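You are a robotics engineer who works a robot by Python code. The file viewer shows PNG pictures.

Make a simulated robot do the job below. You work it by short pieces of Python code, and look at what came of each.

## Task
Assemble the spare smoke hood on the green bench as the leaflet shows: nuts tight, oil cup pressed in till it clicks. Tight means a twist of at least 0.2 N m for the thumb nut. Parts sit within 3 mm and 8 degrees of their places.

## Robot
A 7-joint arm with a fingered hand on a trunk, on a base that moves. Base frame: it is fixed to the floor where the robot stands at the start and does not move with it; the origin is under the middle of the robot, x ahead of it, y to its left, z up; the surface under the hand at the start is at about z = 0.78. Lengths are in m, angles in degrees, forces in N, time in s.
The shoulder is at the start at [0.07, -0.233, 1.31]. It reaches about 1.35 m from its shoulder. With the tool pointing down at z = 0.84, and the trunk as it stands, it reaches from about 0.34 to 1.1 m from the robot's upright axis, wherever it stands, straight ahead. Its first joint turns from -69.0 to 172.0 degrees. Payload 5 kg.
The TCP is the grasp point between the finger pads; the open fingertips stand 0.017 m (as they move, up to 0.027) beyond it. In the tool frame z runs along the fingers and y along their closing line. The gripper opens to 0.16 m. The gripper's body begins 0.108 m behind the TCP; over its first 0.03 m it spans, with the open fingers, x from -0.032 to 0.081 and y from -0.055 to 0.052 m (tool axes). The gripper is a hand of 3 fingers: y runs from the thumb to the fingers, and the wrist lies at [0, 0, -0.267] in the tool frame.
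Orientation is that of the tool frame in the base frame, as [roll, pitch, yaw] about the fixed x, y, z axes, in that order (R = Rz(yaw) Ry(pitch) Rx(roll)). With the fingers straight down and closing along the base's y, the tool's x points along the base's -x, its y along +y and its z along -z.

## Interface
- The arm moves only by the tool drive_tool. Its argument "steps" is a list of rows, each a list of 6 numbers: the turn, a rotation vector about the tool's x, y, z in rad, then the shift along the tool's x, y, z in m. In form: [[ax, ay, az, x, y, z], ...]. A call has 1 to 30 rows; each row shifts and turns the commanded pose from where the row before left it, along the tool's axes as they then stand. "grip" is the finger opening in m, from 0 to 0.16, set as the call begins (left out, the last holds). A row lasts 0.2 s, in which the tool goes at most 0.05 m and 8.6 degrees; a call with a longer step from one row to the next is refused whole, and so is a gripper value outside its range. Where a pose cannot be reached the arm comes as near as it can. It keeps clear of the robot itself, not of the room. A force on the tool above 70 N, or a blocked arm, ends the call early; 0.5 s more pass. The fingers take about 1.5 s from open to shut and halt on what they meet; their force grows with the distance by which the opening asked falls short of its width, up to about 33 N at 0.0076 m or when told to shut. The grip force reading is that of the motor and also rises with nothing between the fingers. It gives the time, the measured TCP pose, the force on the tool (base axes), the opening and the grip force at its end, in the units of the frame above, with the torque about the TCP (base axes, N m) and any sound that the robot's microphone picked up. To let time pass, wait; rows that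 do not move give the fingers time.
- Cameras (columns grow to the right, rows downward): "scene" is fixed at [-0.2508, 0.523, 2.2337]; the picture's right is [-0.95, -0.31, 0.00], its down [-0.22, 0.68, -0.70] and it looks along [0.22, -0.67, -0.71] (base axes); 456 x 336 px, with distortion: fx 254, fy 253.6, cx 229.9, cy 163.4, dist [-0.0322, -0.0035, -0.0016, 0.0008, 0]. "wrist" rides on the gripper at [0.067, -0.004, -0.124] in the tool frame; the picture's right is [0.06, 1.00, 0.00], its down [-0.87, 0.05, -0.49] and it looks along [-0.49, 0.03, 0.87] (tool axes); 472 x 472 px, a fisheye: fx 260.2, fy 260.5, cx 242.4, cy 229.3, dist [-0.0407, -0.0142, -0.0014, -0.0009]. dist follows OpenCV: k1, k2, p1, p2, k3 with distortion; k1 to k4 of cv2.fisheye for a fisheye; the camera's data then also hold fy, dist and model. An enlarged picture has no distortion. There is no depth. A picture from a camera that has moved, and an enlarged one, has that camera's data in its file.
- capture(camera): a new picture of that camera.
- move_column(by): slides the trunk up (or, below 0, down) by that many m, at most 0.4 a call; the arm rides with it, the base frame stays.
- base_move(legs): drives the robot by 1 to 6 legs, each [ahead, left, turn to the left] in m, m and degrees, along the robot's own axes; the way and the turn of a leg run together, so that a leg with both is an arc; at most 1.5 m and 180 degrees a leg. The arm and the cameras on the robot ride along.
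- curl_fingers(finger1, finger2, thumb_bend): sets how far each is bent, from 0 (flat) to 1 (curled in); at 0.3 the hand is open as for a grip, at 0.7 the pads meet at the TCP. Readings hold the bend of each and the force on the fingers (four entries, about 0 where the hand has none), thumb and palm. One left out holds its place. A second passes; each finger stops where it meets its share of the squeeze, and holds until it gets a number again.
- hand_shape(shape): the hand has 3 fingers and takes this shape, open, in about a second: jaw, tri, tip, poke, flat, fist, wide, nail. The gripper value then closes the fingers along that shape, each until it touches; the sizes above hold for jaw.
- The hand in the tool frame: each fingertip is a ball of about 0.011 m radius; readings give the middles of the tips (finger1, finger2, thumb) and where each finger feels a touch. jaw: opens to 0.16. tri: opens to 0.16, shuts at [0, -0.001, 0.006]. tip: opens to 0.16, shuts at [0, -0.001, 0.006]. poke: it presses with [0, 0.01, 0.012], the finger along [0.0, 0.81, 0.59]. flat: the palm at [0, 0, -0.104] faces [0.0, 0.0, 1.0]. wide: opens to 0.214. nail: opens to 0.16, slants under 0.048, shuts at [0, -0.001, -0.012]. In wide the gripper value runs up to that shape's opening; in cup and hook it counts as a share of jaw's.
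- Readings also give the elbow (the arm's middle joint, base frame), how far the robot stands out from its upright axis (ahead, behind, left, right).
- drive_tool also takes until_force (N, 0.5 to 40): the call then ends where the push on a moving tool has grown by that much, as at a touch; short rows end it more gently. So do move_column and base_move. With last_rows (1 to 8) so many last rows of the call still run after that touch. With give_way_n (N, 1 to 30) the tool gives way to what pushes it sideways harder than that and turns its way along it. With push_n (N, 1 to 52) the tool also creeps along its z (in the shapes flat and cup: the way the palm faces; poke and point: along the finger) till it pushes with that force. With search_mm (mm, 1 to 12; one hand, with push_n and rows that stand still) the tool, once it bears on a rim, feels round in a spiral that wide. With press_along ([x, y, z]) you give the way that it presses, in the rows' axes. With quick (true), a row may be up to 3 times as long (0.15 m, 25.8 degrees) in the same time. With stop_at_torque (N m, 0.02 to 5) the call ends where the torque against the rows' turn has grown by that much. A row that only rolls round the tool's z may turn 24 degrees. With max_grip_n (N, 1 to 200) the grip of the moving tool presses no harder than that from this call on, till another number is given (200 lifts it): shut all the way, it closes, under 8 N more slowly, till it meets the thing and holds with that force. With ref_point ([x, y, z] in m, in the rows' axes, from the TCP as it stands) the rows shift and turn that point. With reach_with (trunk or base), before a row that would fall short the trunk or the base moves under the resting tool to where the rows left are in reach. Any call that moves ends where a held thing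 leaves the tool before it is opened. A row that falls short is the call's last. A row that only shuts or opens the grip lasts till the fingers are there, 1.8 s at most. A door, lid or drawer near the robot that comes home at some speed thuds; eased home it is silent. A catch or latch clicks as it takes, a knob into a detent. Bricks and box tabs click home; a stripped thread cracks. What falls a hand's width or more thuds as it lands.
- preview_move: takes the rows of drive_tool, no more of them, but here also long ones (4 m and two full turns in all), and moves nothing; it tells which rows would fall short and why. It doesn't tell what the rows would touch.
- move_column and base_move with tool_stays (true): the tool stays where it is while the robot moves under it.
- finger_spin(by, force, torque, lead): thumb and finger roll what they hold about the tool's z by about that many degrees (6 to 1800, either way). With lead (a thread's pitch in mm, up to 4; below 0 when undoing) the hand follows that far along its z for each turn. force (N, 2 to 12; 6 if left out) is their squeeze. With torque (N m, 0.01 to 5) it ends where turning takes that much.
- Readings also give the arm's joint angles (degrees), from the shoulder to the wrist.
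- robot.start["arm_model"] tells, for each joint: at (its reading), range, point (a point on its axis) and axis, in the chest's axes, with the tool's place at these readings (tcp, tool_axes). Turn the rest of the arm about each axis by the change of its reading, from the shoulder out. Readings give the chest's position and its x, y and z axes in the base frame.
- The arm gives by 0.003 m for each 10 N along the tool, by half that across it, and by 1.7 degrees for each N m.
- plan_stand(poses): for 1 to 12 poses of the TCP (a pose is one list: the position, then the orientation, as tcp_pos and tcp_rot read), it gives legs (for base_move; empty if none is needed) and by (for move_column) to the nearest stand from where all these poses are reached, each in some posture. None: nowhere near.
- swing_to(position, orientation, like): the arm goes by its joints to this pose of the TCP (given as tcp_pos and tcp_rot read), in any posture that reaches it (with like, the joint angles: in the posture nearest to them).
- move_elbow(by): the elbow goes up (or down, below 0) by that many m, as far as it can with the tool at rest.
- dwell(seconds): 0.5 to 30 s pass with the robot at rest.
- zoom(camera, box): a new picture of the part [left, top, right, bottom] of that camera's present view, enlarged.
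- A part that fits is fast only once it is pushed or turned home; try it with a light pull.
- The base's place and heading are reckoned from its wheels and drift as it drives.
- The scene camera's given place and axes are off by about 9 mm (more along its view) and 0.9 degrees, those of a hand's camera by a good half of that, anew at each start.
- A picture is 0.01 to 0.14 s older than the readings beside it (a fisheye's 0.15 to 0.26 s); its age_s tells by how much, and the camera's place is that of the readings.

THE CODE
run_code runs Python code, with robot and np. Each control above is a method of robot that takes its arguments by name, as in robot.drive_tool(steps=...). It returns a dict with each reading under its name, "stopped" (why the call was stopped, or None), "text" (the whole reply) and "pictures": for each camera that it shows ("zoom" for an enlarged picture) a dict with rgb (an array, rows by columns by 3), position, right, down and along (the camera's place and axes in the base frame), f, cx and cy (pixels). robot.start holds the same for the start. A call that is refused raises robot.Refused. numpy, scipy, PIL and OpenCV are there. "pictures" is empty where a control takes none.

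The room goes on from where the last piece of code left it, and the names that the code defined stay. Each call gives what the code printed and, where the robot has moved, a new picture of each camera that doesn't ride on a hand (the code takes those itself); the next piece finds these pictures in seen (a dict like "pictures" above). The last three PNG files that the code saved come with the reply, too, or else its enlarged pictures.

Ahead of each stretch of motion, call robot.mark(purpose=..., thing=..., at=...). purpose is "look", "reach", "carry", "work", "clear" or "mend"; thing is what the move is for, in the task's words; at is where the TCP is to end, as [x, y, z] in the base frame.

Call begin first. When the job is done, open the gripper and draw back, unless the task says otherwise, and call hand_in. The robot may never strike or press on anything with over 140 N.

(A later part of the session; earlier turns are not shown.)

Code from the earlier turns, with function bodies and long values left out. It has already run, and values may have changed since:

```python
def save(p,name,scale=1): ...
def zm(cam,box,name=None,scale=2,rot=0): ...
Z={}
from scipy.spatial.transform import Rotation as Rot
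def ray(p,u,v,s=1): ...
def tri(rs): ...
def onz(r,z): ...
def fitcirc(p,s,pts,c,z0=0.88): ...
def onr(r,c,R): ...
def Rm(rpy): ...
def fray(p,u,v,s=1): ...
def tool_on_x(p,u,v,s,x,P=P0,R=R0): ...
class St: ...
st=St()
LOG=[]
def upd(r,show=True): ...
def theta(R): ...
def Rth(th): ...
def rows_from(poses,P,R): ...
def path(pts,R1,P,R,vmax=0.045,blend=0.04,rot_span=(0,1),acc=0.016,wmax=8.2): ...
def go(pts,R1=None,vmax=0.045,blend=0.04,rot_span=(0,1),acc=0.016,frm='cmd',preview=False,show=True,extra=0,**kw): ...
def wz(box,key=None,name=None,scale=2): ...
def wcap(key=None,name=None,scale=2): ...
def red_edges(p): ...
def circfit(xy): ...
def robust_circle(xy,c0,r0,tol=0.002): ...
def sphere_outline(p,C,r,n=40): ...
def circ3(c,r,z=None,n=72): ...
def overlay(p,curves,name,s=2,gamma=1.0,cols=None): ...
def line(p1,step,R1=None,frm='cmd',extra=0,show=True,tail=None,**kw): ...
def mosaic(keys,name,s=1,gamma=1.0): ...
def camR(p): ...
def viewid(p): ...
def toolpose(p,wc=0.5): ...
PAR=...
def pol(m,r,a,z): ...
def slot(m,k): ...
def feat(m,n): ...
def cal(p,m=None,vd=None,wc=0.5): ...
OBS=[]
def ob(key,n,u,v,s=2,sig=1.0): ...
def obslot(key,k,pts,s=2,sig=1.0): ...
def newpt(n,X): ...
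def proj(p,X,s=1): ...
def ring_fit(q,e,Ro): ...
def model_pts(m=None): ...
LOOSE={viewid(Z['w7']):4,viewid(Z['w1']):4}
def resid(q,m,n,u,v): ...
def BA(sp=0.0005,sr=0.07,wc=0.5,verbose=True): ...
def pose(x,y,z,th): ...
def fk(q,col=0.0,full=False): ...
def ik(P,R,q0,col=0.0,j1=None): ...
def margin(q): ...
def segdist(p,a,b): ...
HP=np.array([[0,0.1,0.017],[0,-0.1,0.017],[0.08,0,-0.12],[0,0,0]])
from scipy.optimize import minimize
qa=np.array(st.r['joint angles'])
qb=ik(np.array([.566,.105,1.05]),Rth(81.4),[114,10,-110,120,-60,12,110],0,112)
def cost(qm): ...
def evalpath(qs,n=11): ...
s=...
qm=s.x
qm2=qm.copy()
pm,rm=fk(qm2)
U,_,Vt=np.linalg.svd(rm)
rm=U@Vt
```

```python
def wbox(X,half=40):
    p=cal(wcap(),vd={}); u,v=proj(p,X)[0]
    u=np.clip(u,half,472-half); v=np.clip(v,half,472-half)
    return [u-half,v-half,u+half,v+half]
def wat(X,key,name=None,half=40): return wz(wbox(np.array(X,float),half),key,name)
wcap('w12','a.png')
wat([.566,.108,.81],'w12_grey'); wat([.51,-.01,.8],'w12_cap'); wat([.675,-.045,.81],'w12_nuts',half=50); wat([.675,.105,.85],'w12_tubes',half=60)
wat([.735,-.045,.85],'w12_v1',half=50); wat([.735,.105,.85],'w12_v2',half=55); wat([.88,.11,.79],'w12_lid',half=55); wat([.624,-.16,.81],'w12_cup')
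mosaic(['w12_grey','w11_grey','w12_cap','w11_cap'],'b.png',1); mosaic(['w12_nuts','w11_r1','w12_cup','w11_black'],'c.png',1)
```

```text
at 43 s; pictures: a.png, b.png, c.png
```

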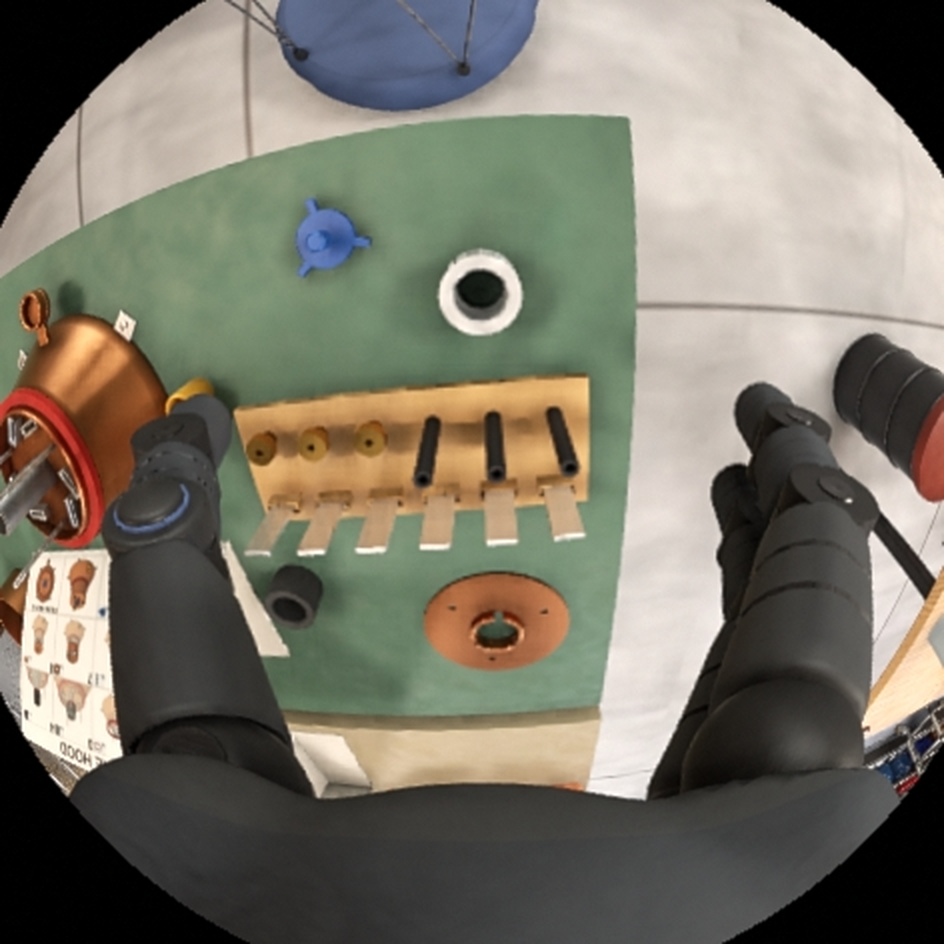

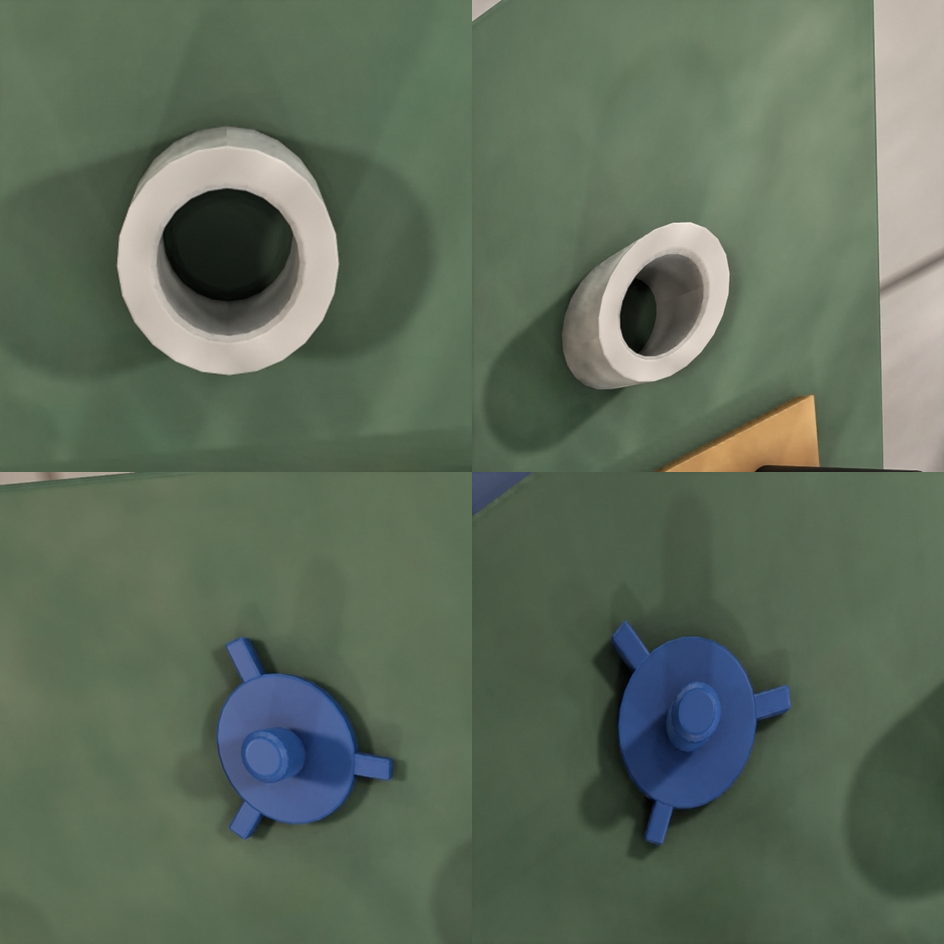

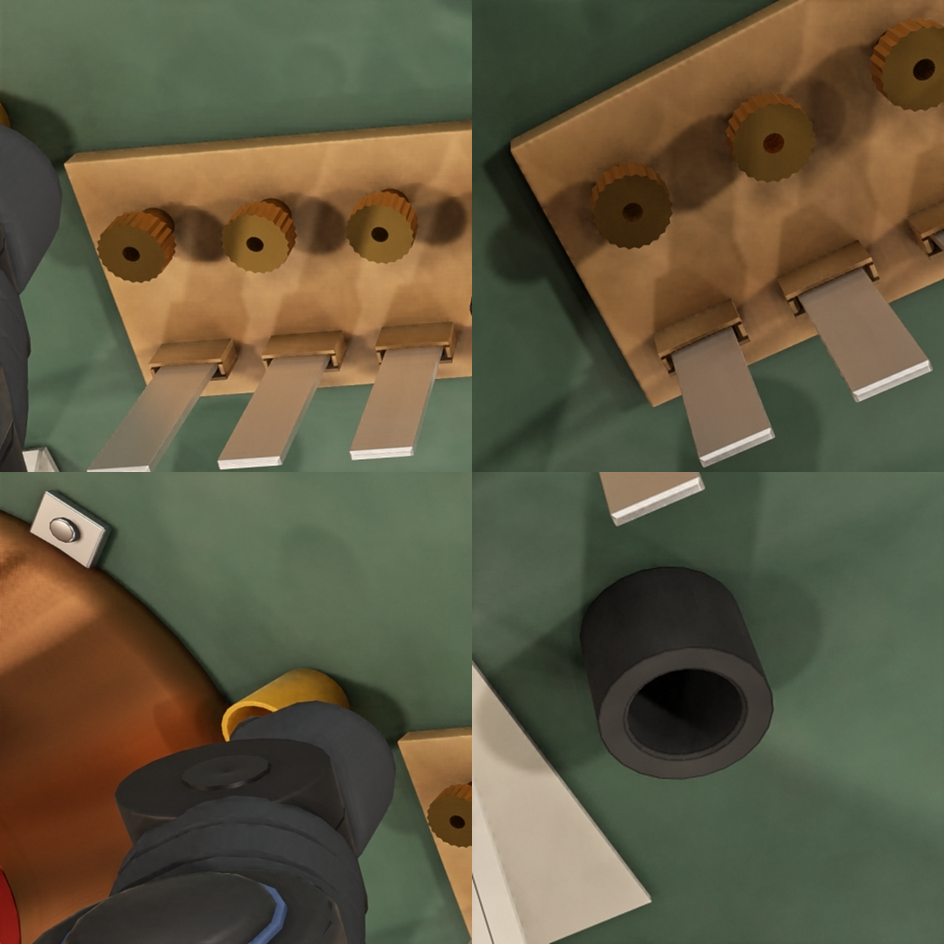

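```python
newpt('grey',[.566,.108,.82]); newpt('cap',[.51,-.01,.81]); newpt('nut2',[.674,-.045,.819]); newpt('nut3',[.675,.005,.819])
ob('w12_grey',('pt','grey'),228,260,1); ob('w11_grey',('pt','grey'),192,302,1,1.5); ob('w_rack',('pt','grey'),860,429,2,1.5)
ob('w12_cap',('pt','cap'),262,284,1); ob('w11_cap',('pt','cap'),227,241,1); ob('w_rack',('pt','cap'),659,268)
for n,a,b in (('nut1',(131,254),(160,211)),('nut2',(255,244),(301,143)),('nut3',(380,234),(452,69))): ob('w12_nuts',('pt',n),*a,1); ob('w11_r1',('pt',n),*b,1)
ob('w_rack',('pt','nut2'),361,641); ob('w_rack',('pt','nut3'),466,648); ob('w9_nut',('pt','nut2'),223,192,1); ob('w9_nut',('pt','nut3'),352,51,1)
ob('w12_cup',('bolt','B'),63,58,1); ob('w11_h',('bolt','B'),405,225,1); ob('w11_h',('holder',),166,240,1); ob('w11_cup',('bolt','C'),292,407,1); ob('w11_cup',('pt','cup'),288,158,1)
obslot('w11_s',1,[(226,184),(239,164),(342,213),(329,237)],1,1.3); obslot('w11_s',0,[(267,266),(301,259),(341,338),(309,345)],1,1.3)
LOOSE[viewid(Z['w12'])]=2
BA()
q=cal(Z['w12_grey']); g=feat(PAR,('pt','grey'))
print([np.linalg.norm(onz(ray(q,*uv),g[2])-g) for uv in [(118,260),(339,260),(228,147),(228,374),(155,260),(302,260),(228,337)]])
print('black',onz(ray(cal(Z['w11_black']),214,241),g[2]),onz(fray(cal(Z['w12']),291,609,2),g[2]))
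```

```text
cost 53.6 ex=0.0041(0.0010) ey=0.0008(0.0010) ez=-0.0035(0.0020) rx=-0.2566(0.0588) ry=-0.0553(0.0701) rz=0.0549(0.0995) cx=0.6376(0.0009) cy=-0.3304(0.0009) phi=-1.0663(0.1088) Rb=0.1400(0.0002) zb=0.7862(0.0019) Rr=0.0580(0.0001) zr=0.9834(0.0019) rs=0.0549(0.0001) beta=-55.0899(0.1201) a0=40.0854(0.0651) a1=80.0707(0.0637) sl=0.0154(0.0000) sw=0.0053(0.0000) zs=0.8885(0.0019) Rh=0.1527(0.0003) zh=0.8303(0.0020) zt=0.9625(0.0019) cup_x=0.6242(0.0011) cup_y=-0.1604(0.0010) cup_z=0.8215(0.0020) nut1_x=0.6735(0.0012) nut1_y=-0.0943(0.0010) nut1_z=0.8185(0.0020) Rti=0.0149(0.0001) grey_x=0.5655(0.0014) grey_y=0.1054(0.0012) grey_z=0.8228(0.0022) cap_x=0.5119(0.0012) cap_y=-0.0093(0.0011) cap_z=0.8134(0.0021) nut2_x=0.6740(0.0013) nut2_y=-0.0445(0.0010) nut2_z=0.8185(0.0020) nut3_x=0.6744(0.0013) nut3_y=0.0055(0.0010) nut3_z=0.8184(0.0020)
rms 0.701486390354121
  bad ('w0_c', ('slot', 5, 1, -1)) [ 1.5575 -2.4168]
  bad ('w9_b', ('slot', 1, 1, 1)) [ 1.2996 -2.9628]
  bad ('w11_s', ('slot', 1, -1, 1)) [ 2.1092 -3.8825]
  view w0_b d [-0.04  0.01 -0.05] [-0.03  0.   -0.02] vs tcp [-0.13  0.04  0.42] vs cam [ 0.05  0.07 -0.51]
  view w12_cap d [ 0.3  -0.14 -0.08] [-0.06 -0.01 -0.12] vs tcp [-0.03  0.65  0.17] vs cam [ 0.6  -0.65 -0.35]
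  view w11_cap d [-0.17 -0.05  0.21] [ 0.01 -0.03  0.  ] vs tcp [-0.08  0.3  -0.06] vs cam [-0.34 -0.41  0.45]
  view w1_D d [ 0.25 -0.57 -0.07] [-0.02 -0.01 -0.04] vs tcp [-0.   -0.67 -0.67] vs cam [ 0.53 -0.39  0.51]
  view w7_B d [-0.38  0.69 -0.57] [0.02 0.12 0.5 ] vs tcp [-0.28  0.64 -0.72] vs cam [-0.67  0.29 -0.32]
  view w9_B d [ 0.15  0.06 -0.06] [ 0.04 -0.01  0.03] vs tcp [ 0.58 -0.24  0.13] vs cam [-0.33  0.26 -0.22]
[np.float64(0.028605227693121463), np.float64(0.02882405332289665), np.float64(0.027304414404366133), np.float64(0.029974337965441526), np.float64(0.019000193663140545), np.float64(0.019199414613947047), np.float64(0.019982840640596026)]
black [ 0.8564 -0.1244  0.8228] [ 0.8532 -0.1221  0.8228]
at 43 s; pictures: none, as the robot has not moved
```

```python
robot.mark(purpose='reach',thing='grey filter',at=[0.5665,0.1053,0.826])
go([[0.5665,0.1053,0.862]],81.4,grip=0.085,extra=2)
print(st.r['fingertips'])
def tipcurves(q): return [sphere_outline(q,q['tP']+q['tR']@np.array(t),0.011) for t in st.r['fingertips']]
p=wz([150,110,340,300],'w13'); q=cal(p)
overlay(q,[circ3([0.5665,0.1053,0.8228],0.0286),circ3([0.5665,0.1053,0.8228],0.019),circ3([0.5665,0.1053,0.780],0.0185)]+tipcurves(q),'a.png')
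wz([150,290,330,420],'w13_v','b.png');
```

```text
time_s=44.7 | tcp_pos=[0.5651, 0.1035, 0.8609] | tcp_rot=[179.9, -0.1, 171.2] | wrist_force=[0.4, 0.0, -0.4] | wrist_torque=[-0.03, 0.0, 0.02] | grip_width=0.0852 | finger_force=0.0 | stopped=None th=81.2 j [96.4, 3.6, -124.8, 110.2, -55.3, -5.4, 111.8]
   > mean force: [0.31, 0.15, 0.2]
   > joints allow a turn about the tool's z of: [70.0, -290.0]
   err mm [-1.4 -1.8 -1.1] deg [ 0.11  0.08 -0.2 ]
[[0.0145, 0.0525, 0.0057], [-0.0145, 0.0515, 0.007], [0.0, -0.0546, 0.0044]]
at 45 s; pictures: scene, a.png, b.png
```

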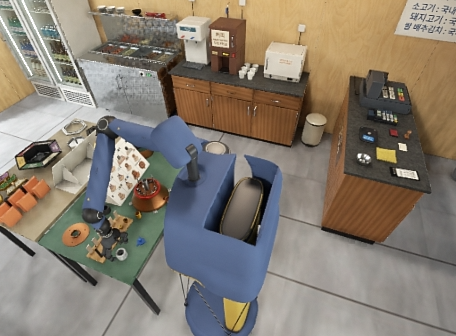

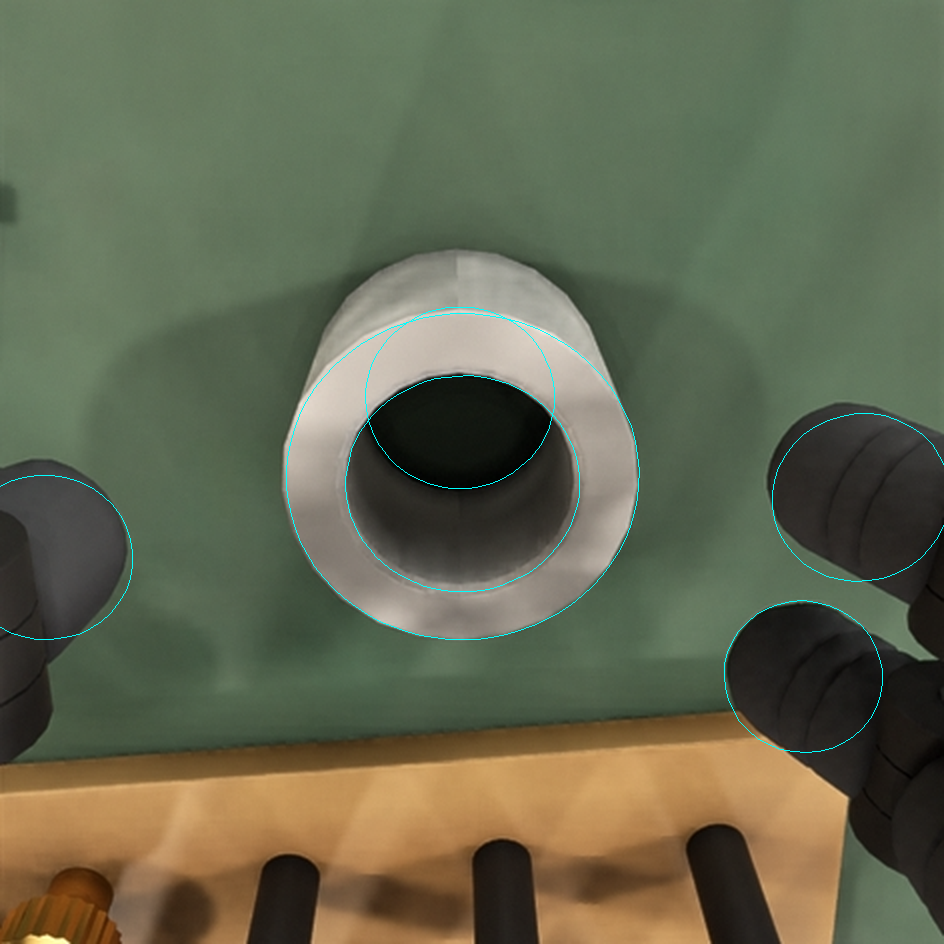

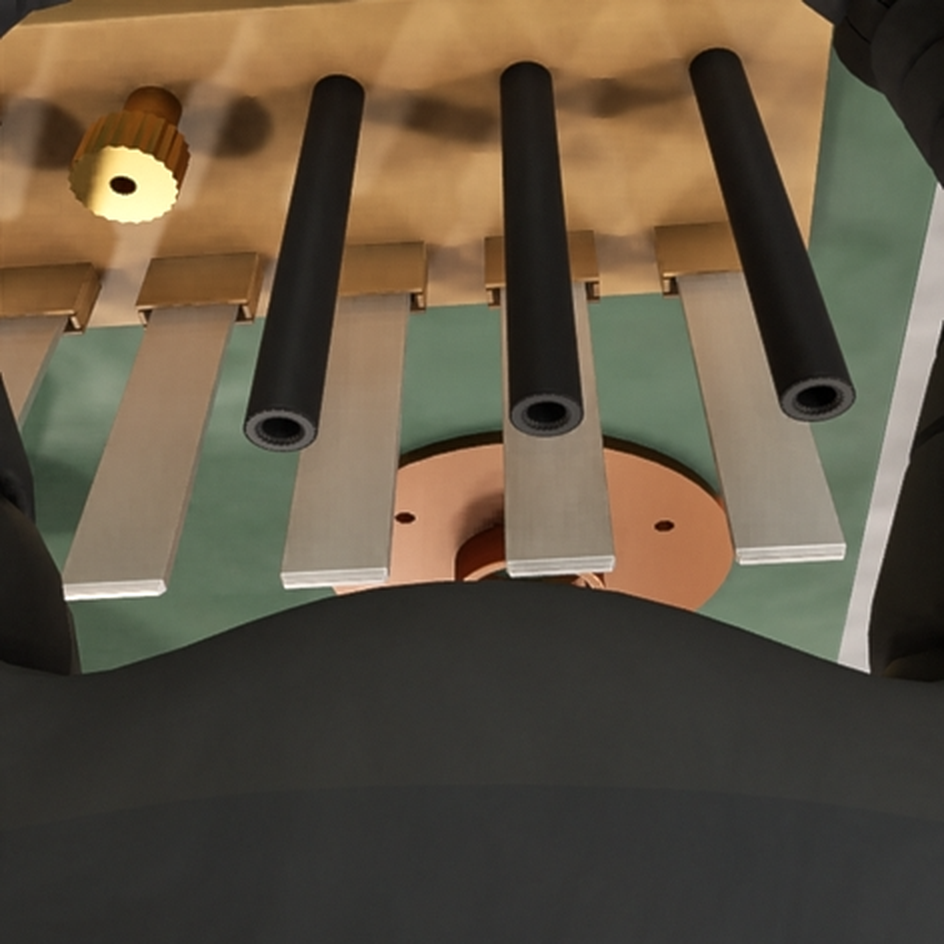

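```python
def sync(p=None,rot=True):
    p=p or wcap(); q=cal(p); st.cP=q['tP'].copy()
    if rot: st.cR=q['tR'].copy()
    return q
sync(Z['w13'])
go([[0.5665,0.105,0.845],[0.5665,0.105,0.820]],81.4,grip=0.07)
r=upd(robot.drive_tool(steps=[[0]*6],grip=0.03,max_grip_n=9))
print(r['finger forces'],r['fingertips'])
p=wz([150,120,340,310],'w14'); q=cal(p)
overlay(q,[circ3([0.5665,0.1053,0.8228],0.0286),circ3([0.5665,0.1053,0.8228],0.019),circ3([0.5665,0.1053,0.780],0.0185)]+tipcurves(q),'a.png')
```

```text
time_s=45.8 | tcp_pos=[0.5686, 0.1061, 0.8192] | tcp_rot=[-179.8, -0.1, 171.7] | wrist_force=[-0.7, 0.1, 0.0] | wrist_torque=[0.01, 0.0, 0.02] | grip_width=0.0689 | finger_force=0.1 | stopped=None th=81.7 j [94.4, 2.2, -126.8, 107.5, -54.0, -6.3, 110.2]
   > joints allow a turn about the tool's z of: [70.0, -290.0]
   err mm [ 2.1  1.1 -0.8] deg [-0.18  0.13  0.3 ]
time_s=46.9 | tcp_pos=[0.5689, 0.1065, 0.819] | tcp_rot=[-179.8, 0.0, 171.7] | wrist_force=[0.7, -0.5, 0.0] | wrist_torque=[0.05, 0.0, 0.04] | grip_width=0.0489 | finger_force=9.0 | stopped=None th=81.7 j [94.4, 2.2, -126.8, 107.5, -54.0, -6.3, 110.2]
   > mean force: [0.0, 0.32, 0.1]
   > touch: [[0.0109, 0.0281, 0.0063], [-0.0104, 0.0264, 0.0058], [0.0001, -0.026, 0.0051]]
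   > joints allow a turn about the tool's z of: [70.0, -290.0]
[3.9, 3.9, 0.0, 0.0, 7.9, 0.1] [[0.0147, 0.036, 0.0067], [-0.0153, 0.0346, 0.0057], [-0.0005, -0.0364, 0.0049]]
at 47 s; pictures: scene, a.png
```

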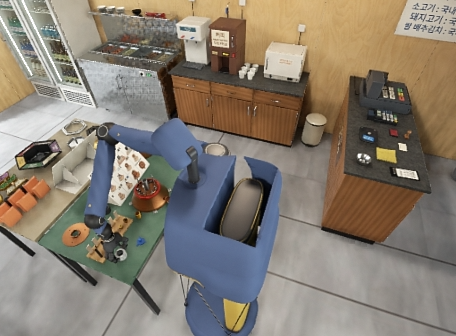

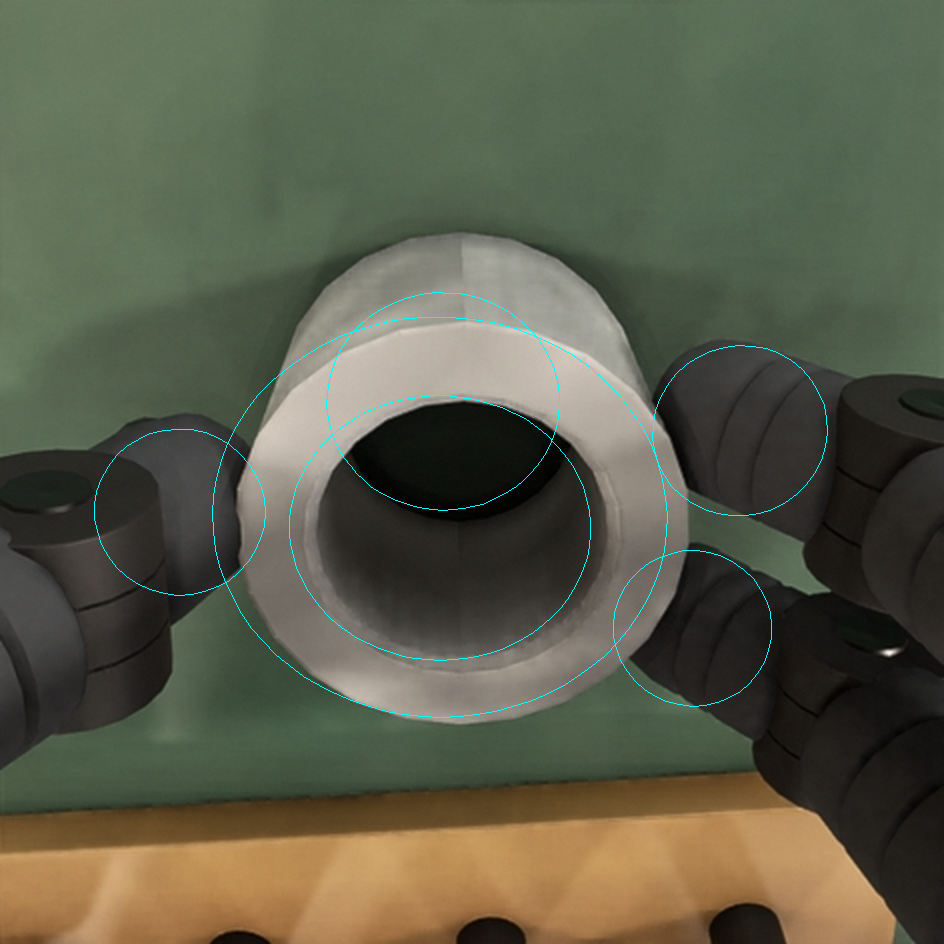

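```python
def fitc(q,pts,z,s=2):
    c,r,sd=circfit(np.array([onz(ray(q,*uv,s),z)[:2] for uv in pts])); return np.r_[c,z],r,sd
def intool(q,X): return q['tR'].T@(X-q['tP'])
c,r_,sd=fitc(q,[(237,505),(689,520),(462,322),(462,724),(300,372),(620,378),(316,678),(625,662)],0.8228); print(c,r_,sd,intool(q,c))
gt=intool(q,c); gz=q['tP'][2]-0.780; print(gz)
c2=onz(ray(q,462,520,2),0.780); print(np.linalg.norm(c2[:2]-c[:2]))
C=np.array([PAR['cx'],PAR['cy'],0])
t=C-Rth(81.4)@gt; t[2]=0
robot.mark(purpose='carry',thing='grey filter',at=[t[0],t[1],0.915])
st.cP=st.cP+[0.001,0.001,0]
wp=[[0.567,0.10,0.93],[0.60,-0.16,1.045],t+[0,0,1.05],t+[0,0,1.012]]
go(wp,81.4,blend=[0.06,0.08,0.03],preview=True)
```

```text
[0.5675 0.1078 0.8228] 0.028885989326920183 0.00030494924374069895 [ 0.0017  0.0006 -0.0033]
0.03950757883068545
0.019628417174667765
16 every row is in reach
fingertips at the last pose, as now bent (base frame): [[0.632, -0.292, 1.009], [0.662, -0.298, 1.009], [0.636, -0.366, 1.01]]
at 47 s; pictures: scene
```

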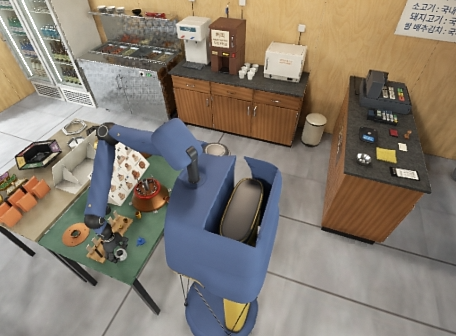

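```python
def go(pts,R1=None,vmax=0.045,blend=0.04,rot_span=(0,1),acc=0.016,preview=False,show=True,extra=0,long_way=False,**kw):
    P,R=st.cP,st.cR
    if R1 is None: R1=R
    if np.isscalar(R1): R1=Rth(R1)
    if long_way:
        rv=Rot.from_matrix(R.T@R1).as_rotvec(); a=np.linalg.norm(rv); R1=(rv/a*(a-2*np.pi),)
    poses=path(np.atleast_2d(pts),R1,P,R,vmax,blend,rot_span,acc)
    rows=rows_from(poses,P,R)+[[0]*6]*extra
    pv=robot.preview_move(steps=rows[:30])['text']
    if preview: print(len(rows),pv); return poses
    if not pv.startswith('every row'): raise RuntimeError(pv)
    for i in range(0,len(rows),30):
        r=robot.drive_tool(steps=rows[i:i+30],**kw); upd(r,show)
        if r['stopped'] or 'out of reach' in r['text']:
            st.cP,st.cR=st.P.copy(),st.R.copy(); raise RuntimeError('stopped')
    st.cP,st.cR=poses[-1]
    if show: print('   err mm',np.round((st.P-st.cP)*1000,2),'deg',np.round(np.degrees(Rot.from_matrix(st.R@st.cR.T).as_rotvec()),2))
    return r
def line(p1,step,R1=None,extra=0,show=True,tail=None,**kw):
    P,R=st.cP,st.cR
    pts=[P]+list(np.atleast_2d(np.array(p1,float))); steps=np.broadcast_to(step,len(pts)-1)
    ps=[]
    for a,b,s in zip(pts[:-1],pts[1:],steps):
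        n=max(1,int(np.ceil(np.linalg.norm(b-a)/s-1e-6)))
        ps+=[a+(b-a)*(i+1)/n for i in range(n)]
    if R1 is None: R1=R
    if np.isscalar(R1): R1=Rth(R1)
    rv=Rot.from_matrix(R.T@R1).as_rotvec()
    poses=[(p,R@Rot.from_rotvec(rv*(i+1)/len(ps)).as_matrix()) for i,p in enumerate(ps)]
    rows=rows_from(poses,P,R)+[[0]*6]*extra+(tail or [])
    r=upd(robot.drive_tool(steps=rows,**kw),show)
    if r['stopped']:
        import re
        m=re.search(r'row (\d+)',r['stopped']); i=min(int(m.group(1))-1,len(ps)-1) if m else len(ps)-1
        allp=[P]+ps; best=None
        for j in range(max(0,i-3),i+1):
            a,b=allp[j],allp[j+1]; t=np.clip((st.P-a)@(b-a)/((b-a)@(b-a)+1e-12),0,1); x=a+t*(b-a)
            if best is None or np.linalg.norm(x-st.P)<np.linalg.norm(best[0]-st.P): best=(x,poses[j][1])
        st.cP,st.cR=best
    elif 'push_n' in kw or 'give_way_n' in kw or tail: st.cP=st.P.copy(); st.cR=poses[-1][1]
    else: st.cP,st.cR=poses[-1]
    if show: print('   err mm',np.round((st.P-st.cP)*1000,2),'deg',np.round(np.degrees(Rot.from_matrix(st.R@st.cR.T).as_rotvec()),2))
    return r
_upd=upd
def upd(r,show=True):
    st.r=r; st.P=np.array(r['tcp_pos']); st.R=Rm(r['tcp_rot']); LOG.append({k:v for k,v in r.items() if k!='pictures'})
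    if show:
        print(f"t={r['time_s']} p={r['tcp_pos']} rot={r['tcp_rot'][:2]} th={theta(st.R)%360:.1f} F={r['wrist_force']} T={r['wrist_torque']} w={r['grip_width']} gf={r['finger_force']} j={np.round(r['joint angles']).astype(int).tolist()}")
        known=('time_s','tcp_pos','tcp_rot','wrist_force','wrist_torque','grip_width','finger_force','shape','bend','finger forces','fingertips','joint angles','elbow','trunk travel','robot x','stands out','chest ','joints allow')
        for l in r['text'].split('\n'):
            if not l.startswith(known): print('   >',l.replace('the force on the tool changed by as much as was asked; the commanded pose now lies on the row\'s line, as far along as the tool got','touch'))
    return r
st.cR=Rot.from_euler('z',0.2,degrees=True).as_matrix()@st.cR
go(wp,81.4,blend=[0.06,0.08,0.03],extra=2)
p=wz([140,100,350,310],'w15'); q=cal(p); gw=q['tP']+q['tR']@gt; print(gw,C)
overlay(q,model_pts()+[circ3(gw,0.0289),circ3(gw,0.0185,q['tP'][2]-gz),circ3(C,0.0175,PAR['zt'])],'a.png',gamma=0.7)
```

```text
t=50.7 p=[0.6389, -0.3327, 1.0132] rot=[-179.8, 0.0] th=81.7 F=[-0.3, 0.7, 0.2] T=[0.0, -0.02, 0.02] w=0.0489 gf=8.7 j=[110, 52, -125, 120, -68, 1, 72]
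   > mean force: [-0.02, 0.11, -0.57]
   > touch: [[0.0111, 0.0279, 0.006], [-0.0113, 0.0272, 0.0057], [0.0, -0.0262, 0.0049]]
   err mm [-0.35 -1.4   1.2 ] deg [-0.2   0.03  0.3 ]
[ 0.6373 -0.3313  1.0159] [ 0.6376 -0.3304  0.    ]
at 51 s; pictures: scene, a.png
```

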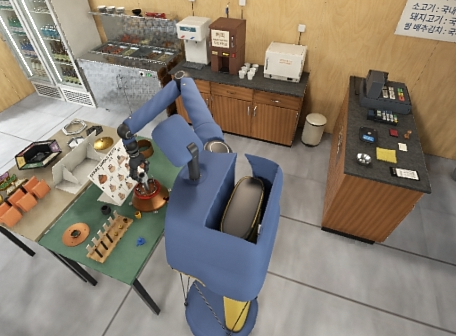

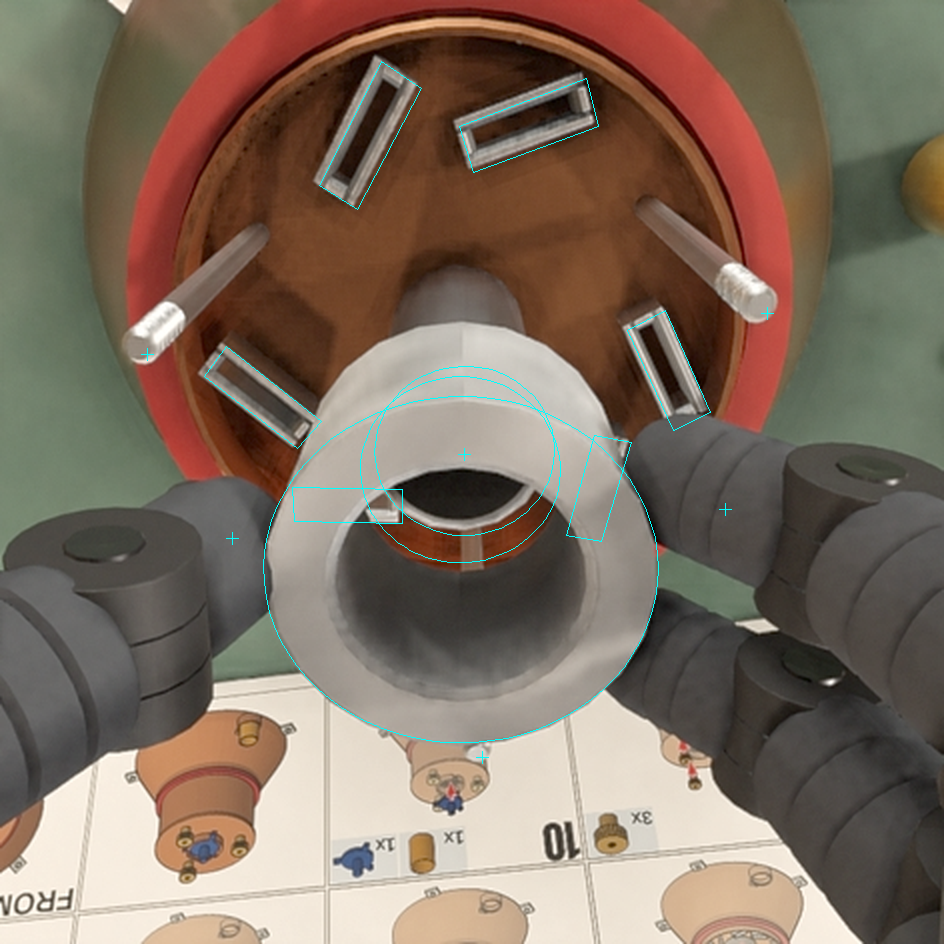

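```python
upd(robot.dwell(seconds=0.5))
p=wz([140,100,350,310],'w16'); q=cal(p); gw=q['tP']+q['tR']@gt; print(gw,C)
overlay(q,model_pts()+[circ3(gw,0.0289),circ3(gw,0.0185,q['tP'][2]-gz),circ3(C,0.0175,PAR['zt'])],'a.png',gamma=0.7)
wz([165,105,265,205],'w16_a','b.png'); wz([235,105,335,205],'w16_b','c.png'); wz([165,30,330,130],'w16_c');
```

```text
t=51.2 p=[0.6393, -0.3324, 1.0128] rot=[-179.8, 0.0] th=81.7 F=[0.1, -0.7, -0.2] T=[-0.03, 0.03, 0.02] w=0.0489 gf=9.3 j=[110, 52, -125, 120, -68, 1, 72]
   > mean force: [-0.13, -0.02, -0.56]
   > touch: [[0.0107, 0.0283, 0.0061], [-0.0111, 0.0269, 0.0052], [-0.0001, -0.0265, 0.0052]]
[ 0.6377 -0.331   1.0155] [ 0.6376 -0.3304  0.    ]
at 51 s; pictures: scene, a.png, b.png, c.png
```

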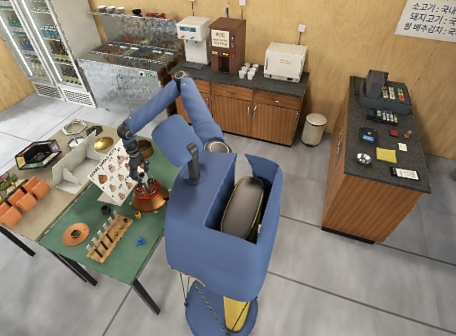

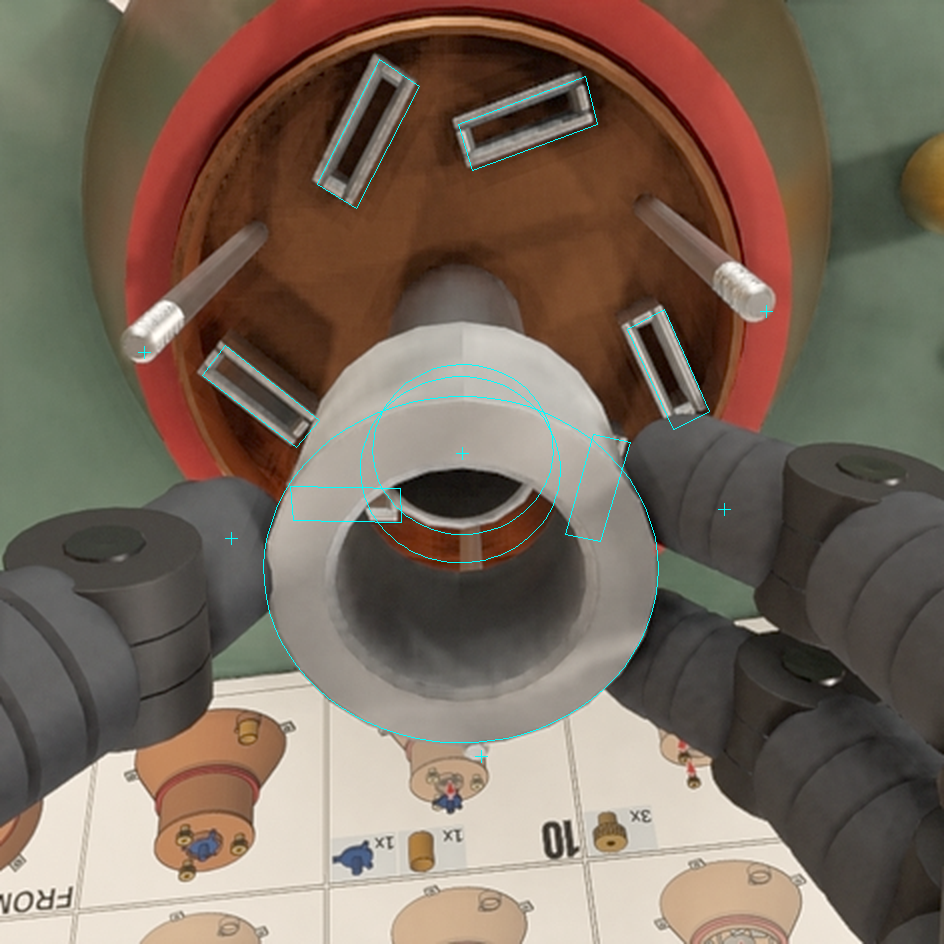

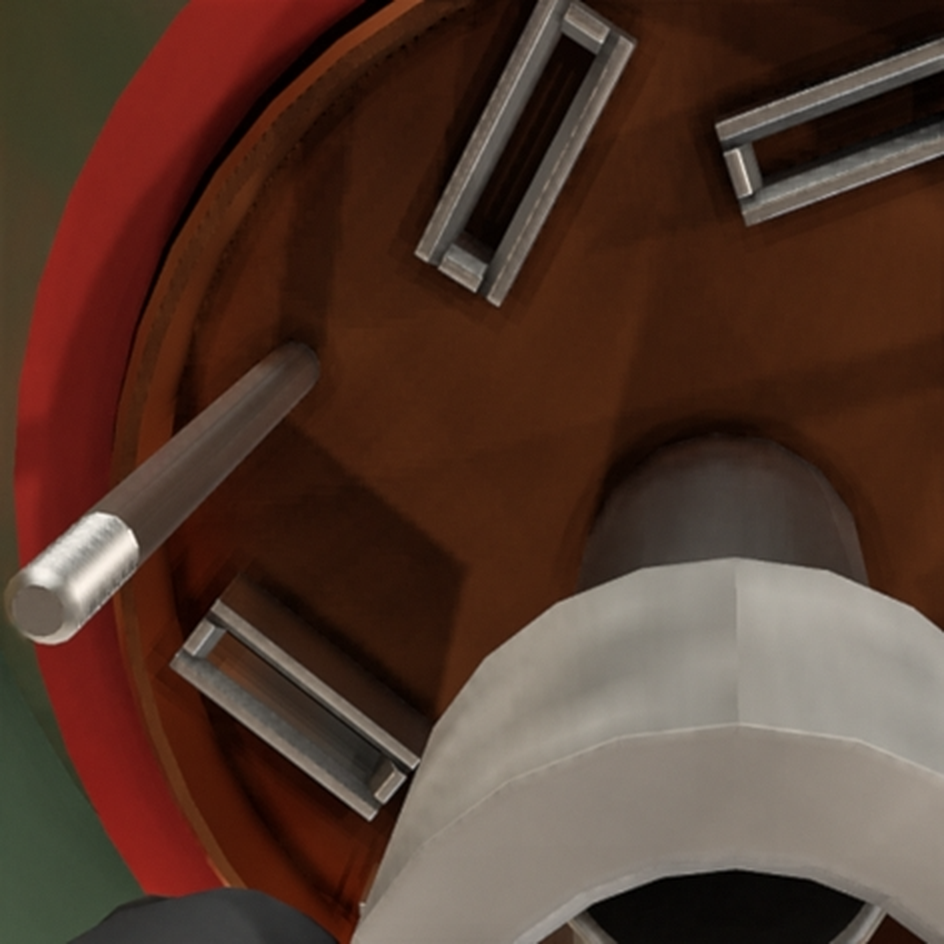

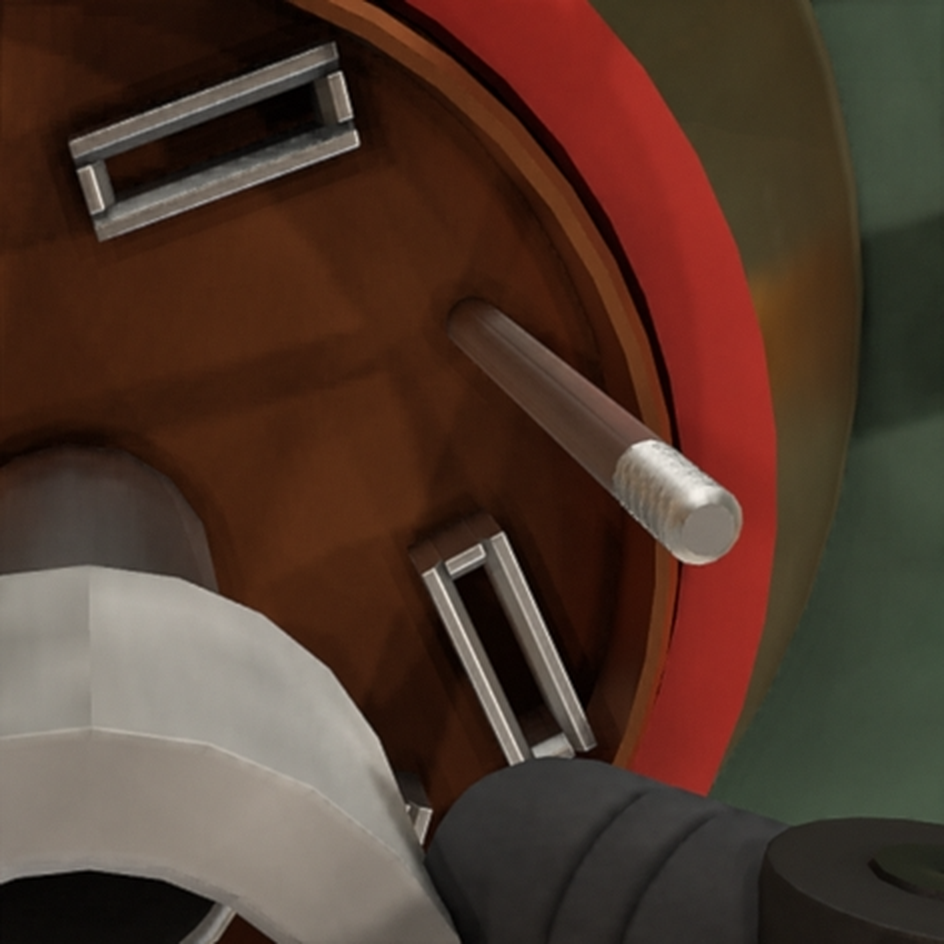

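```python
obslot('w16_a',3,[(636,41),(498,306),(415,254)]); obslot('w16_a',4,[(218,599),(170,665),(371,820),(419,762)]); ob('w16_a',('rod',2),37,611)
obslot('w16_b',2,[(69,141),(334,43),(360,145),(101,241)]); obslot('w16_b',1,[(421,572),(504,531),(596,745)]); ob('w16_b',('rod',1),710,530); ob('w16',('rod',0),478,751,sig=1.5)
OBS[:]=[o for o in OBS if (o[0],o[1]) not in [('w0_c',('slot',5,1,-1)),('w9_b',('slot',1,1,1)),('w11_s',('slot',1,-1,1))]]
BA()
q=cal(Z['w14']); c,r_,sd=fitc(q,[(237,505),(689,520),(462,322),(462,724),(300,372),(620,378),(316,678),(625,662)],PAR['grey_z']); gt=intool(q,c)
q=cal(Z['w16']); gw=q['tP']+q['tR']@gt; C=np.array([PAR['cx'],PAR['cy'],0]); print(gt,gw,C,q['tP'],st.cP)
overlay(q,model_pts()+[circ3(gw,0.0289),circ3(gw,0.0195,q['tP'][2]-gz),circ3(C,0.0175,PAR['zt'])],'a.png',gamma=0.7)
```

```text
cost 46.9 ex=0.0031(0.0008) ey=0.0007(0.0009) ez=-0.0035(0.0019) rx=-0.2352(0.0514) ry=-0.0382(0.0615) rz=0.0965(0.0959) cx=0.6380(0.0008) cy=-0.3313(0.0008) phi=-1.0813(0.1044) Rb=0.1400(0.0002) zb=0.7862(0.0019) Rr=0.0580(0.0001) zr=0.9834(0.0019) rs=0.0549(0.0001) beta=-55.1028(0.1071) a0=40.0700(0.0587) a1=80.0678(0.0593) sl=0.0154(0.0000) sw=0.0053(0.0000) zs=0.8885(0.0019) Rh=0.1526(0.0003) zh=0.8305(0.0020) zt=0.9625(0.0019) cup_x=0.6247(0.0009) cup_y=-0.1613(0.0009) cup_z=0.8215(0.0020) nut1_x=0.6741(0.0010) nut1_y=-0.0953(0.0009) nut1_z=0.8183(0.0019) Rti=0.0149(0.0001) grey_x=0.5662(0.0012) grey_y=0.1046(0.0011) grey_z=0.8224(0.0022) cap_x=0.5125(0.0010) cap_y=-0.0101(0.0010) cap_z=0.8132(0.0021) nut2_x=0.6746(0.0011) nut2_y=-0.0454(0.0009) nut2_z=0.8183(0.0020) nut3_x=0.6751(0.0011) nut3_y=0.0046(0.0009) nut3_z=0.8182(0.0020)
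rms 0.5798818890658173
  bad ('w7_a', ('slot', 2, 1, 1)) [-0.822  -2.4178]
  view w0_b d [-0.36 -0.29 -0.07] [-0.04  0.03 -0.01] vs tcp [-0.45 -0.26  0.4 ] vs cam [-0.21 -0.22 -0.5 ]
  view w12_cap d [ 0.12 -0.4  -0.13] [-0.08 -0.01 -0.12] vs tcp [-0.2   0.39  0.13] vs cam [ 0.44 -0.88 -0.39]
  view w11_cap d [-0.27 -0.23  0.28] [ 0.   -0.03  0.  ] vs tcp [-0.18  0.12  0.  ] vs cam [-0.43 -0.59  0.52]
  view w16 d [0.5  0.55 0.11] [ 0.01 -0.01 -0.02] vs tcp [ 0.55  1.11 -0.49] vs cam [ 0.42 -0.02  0.69]
  view w1_D d [ 0.15 -0.4  -0.07] [-0.02 -0.   -0.02] vs tcp [-0.11 -0.5  -0.67] vs cam [ 0.42 -0.25  0.51]
  view w7_B d [-0.4   0.75 -0.73] [0.02 0.09 0.52] vs tcp [-0.3   0.7  -0.87] vs cam [-0.76  0.35 -0.49]
  view w9_B d [ 0.14  0.09 -0.18] [ 0.03 -0.03  0.03] vs tcp [ 0.57 -0.21  0.01] vs cam [-0.38  0.32 -0.37]
[ 0.0005  0.0005 -0.0029] [ 0.6394 -0.3307  1.0152] [ 0.638  -0.3313  0.    ] [ 0.6399 -0.3313  1.0123] [ 0.6392 -0.3313  1.012 ]
at 51 s; pictures: a.png
```

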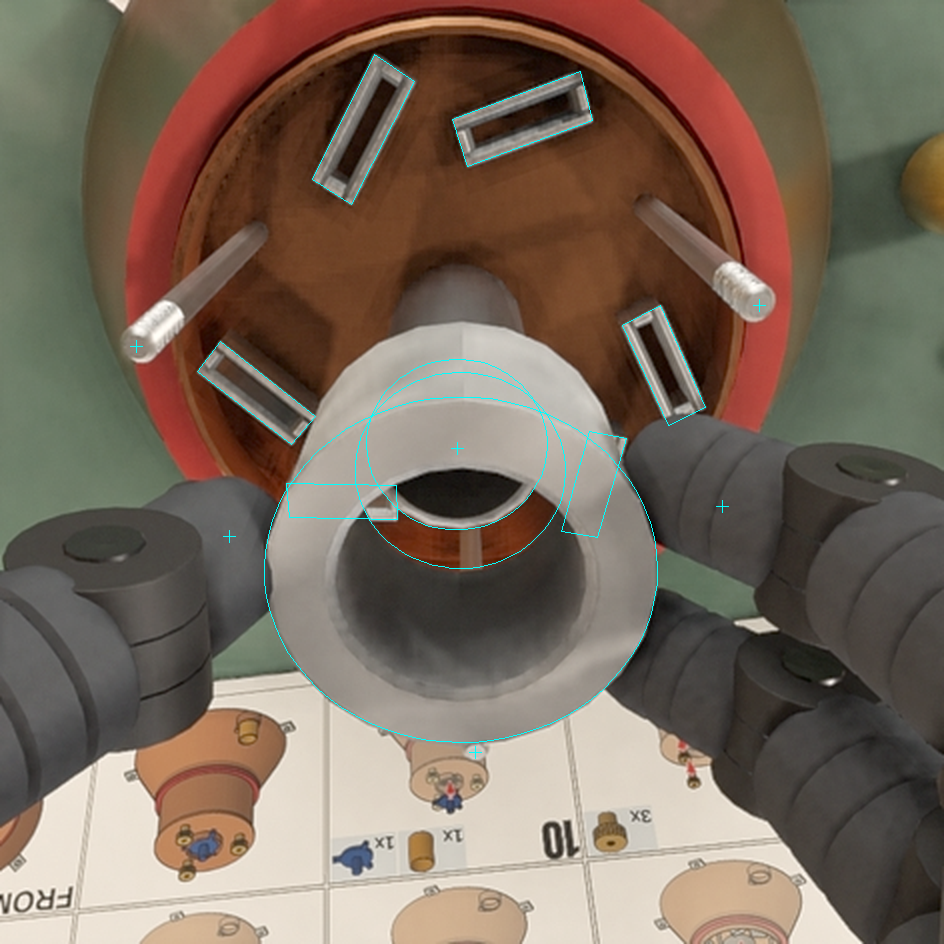

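```python
t=st.cP+(C-gw); t[2]=0
robot.mark(purpose='carry',thing='grey filter',at=[t[0],t[1],0.915])
r=line([t+[0,0,1.006],t+[0,0,0.925],t+[0,0,0.909]],[0.005,0.005,0.003],until_force=3)
print(r['finger forces'])
wcap('w17','a.png'); zm('scene',[125,165,175,205],'b.png',2);
```

```text
t=54.6 p=[0.6386, -0.3329, 0.9558] rot=[-179.8, -0.1] th=81.7 F=[-2.9, 0.5, -1.3] T=[0.01, 0.02, 0.0] w=0.0486 gf=9.0 j=[103, 52, -122, 118, -67, -3, 71]
   > touch: [[0.0115, 0.0278, 0.006], [-0.0109, 0.0273, 0.0058], [0.0001, -0.0261, 0.0047]]
   > stopped in row 15: touch
   err mm [ 0.72 -1.08 -0.  ] deg [-0.18  0.13  0.3 ]
[5.0, 4.0, 0.1, 0.0, 8.8, 0.0]
at 55 s; pictures: scene, a.png, b.png
```

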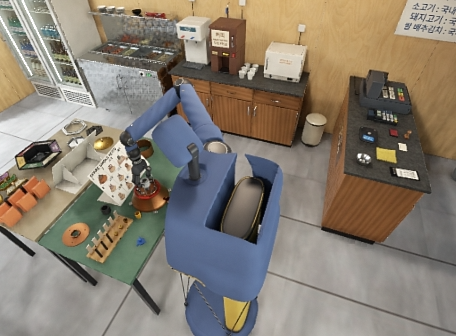

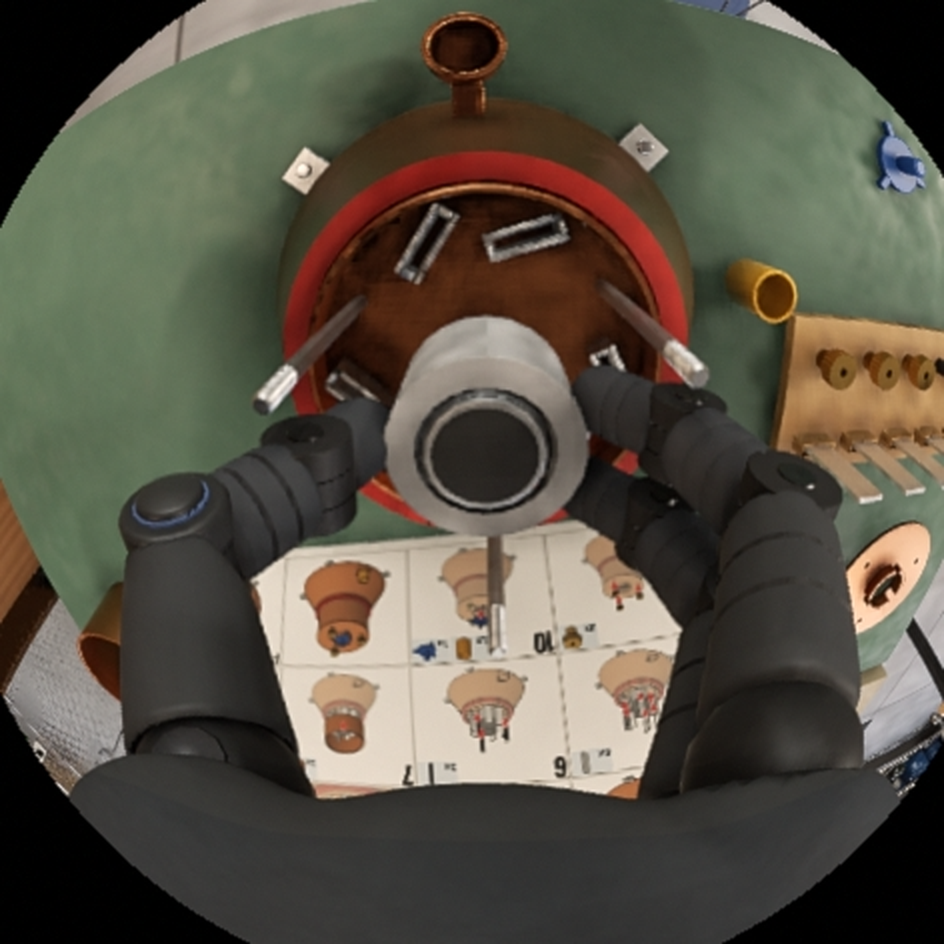

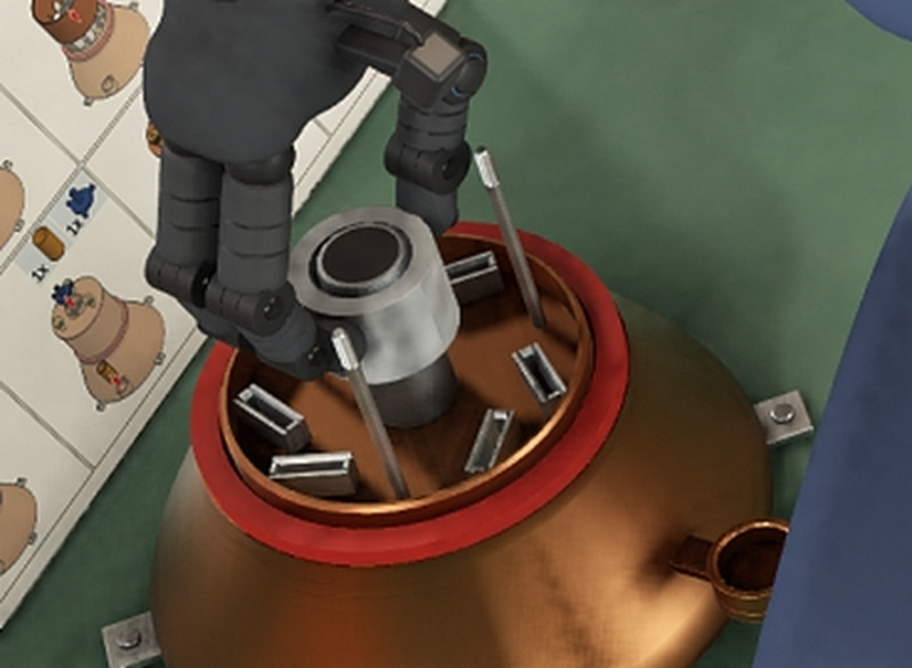

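```python
t=st.cP+[-0.0008,0.0002,0]; t[2]=0
r=line([t+[0,0,0.951],t+[0,0,0.925],t+[0,0,0.909]],[0.005,0.005,0.003],until_force=4)
print(r['finger forces'])
wcap('w17','a.png');
```

```text
t=57.7 p=[0.639, -0.3311, 0.9138] rot=[-179.8, -0.1] th=81.7 F=[-0.7, -1.7, 1.1] T=[0.0, 0.01, 0.01] w=0.0488 gf=8.5 j=[99, 52, -122, 116, -65, -6, 70]
   > touch: [[0.0109, 0.0279, 0.006], [-0.011, 0.0274, 0.0062], [-0.0003, -0.0271, 0.0046]]
   > stopped in row 13: touch
   err mm [ 1.92  0.52 -0.  ] deg [-0.18  0.13  0.3 ]
[4.7, 4.2, 0.1, 0.1, 9.6, 0.0]
at 58 s; pictures: scene, a.png
```

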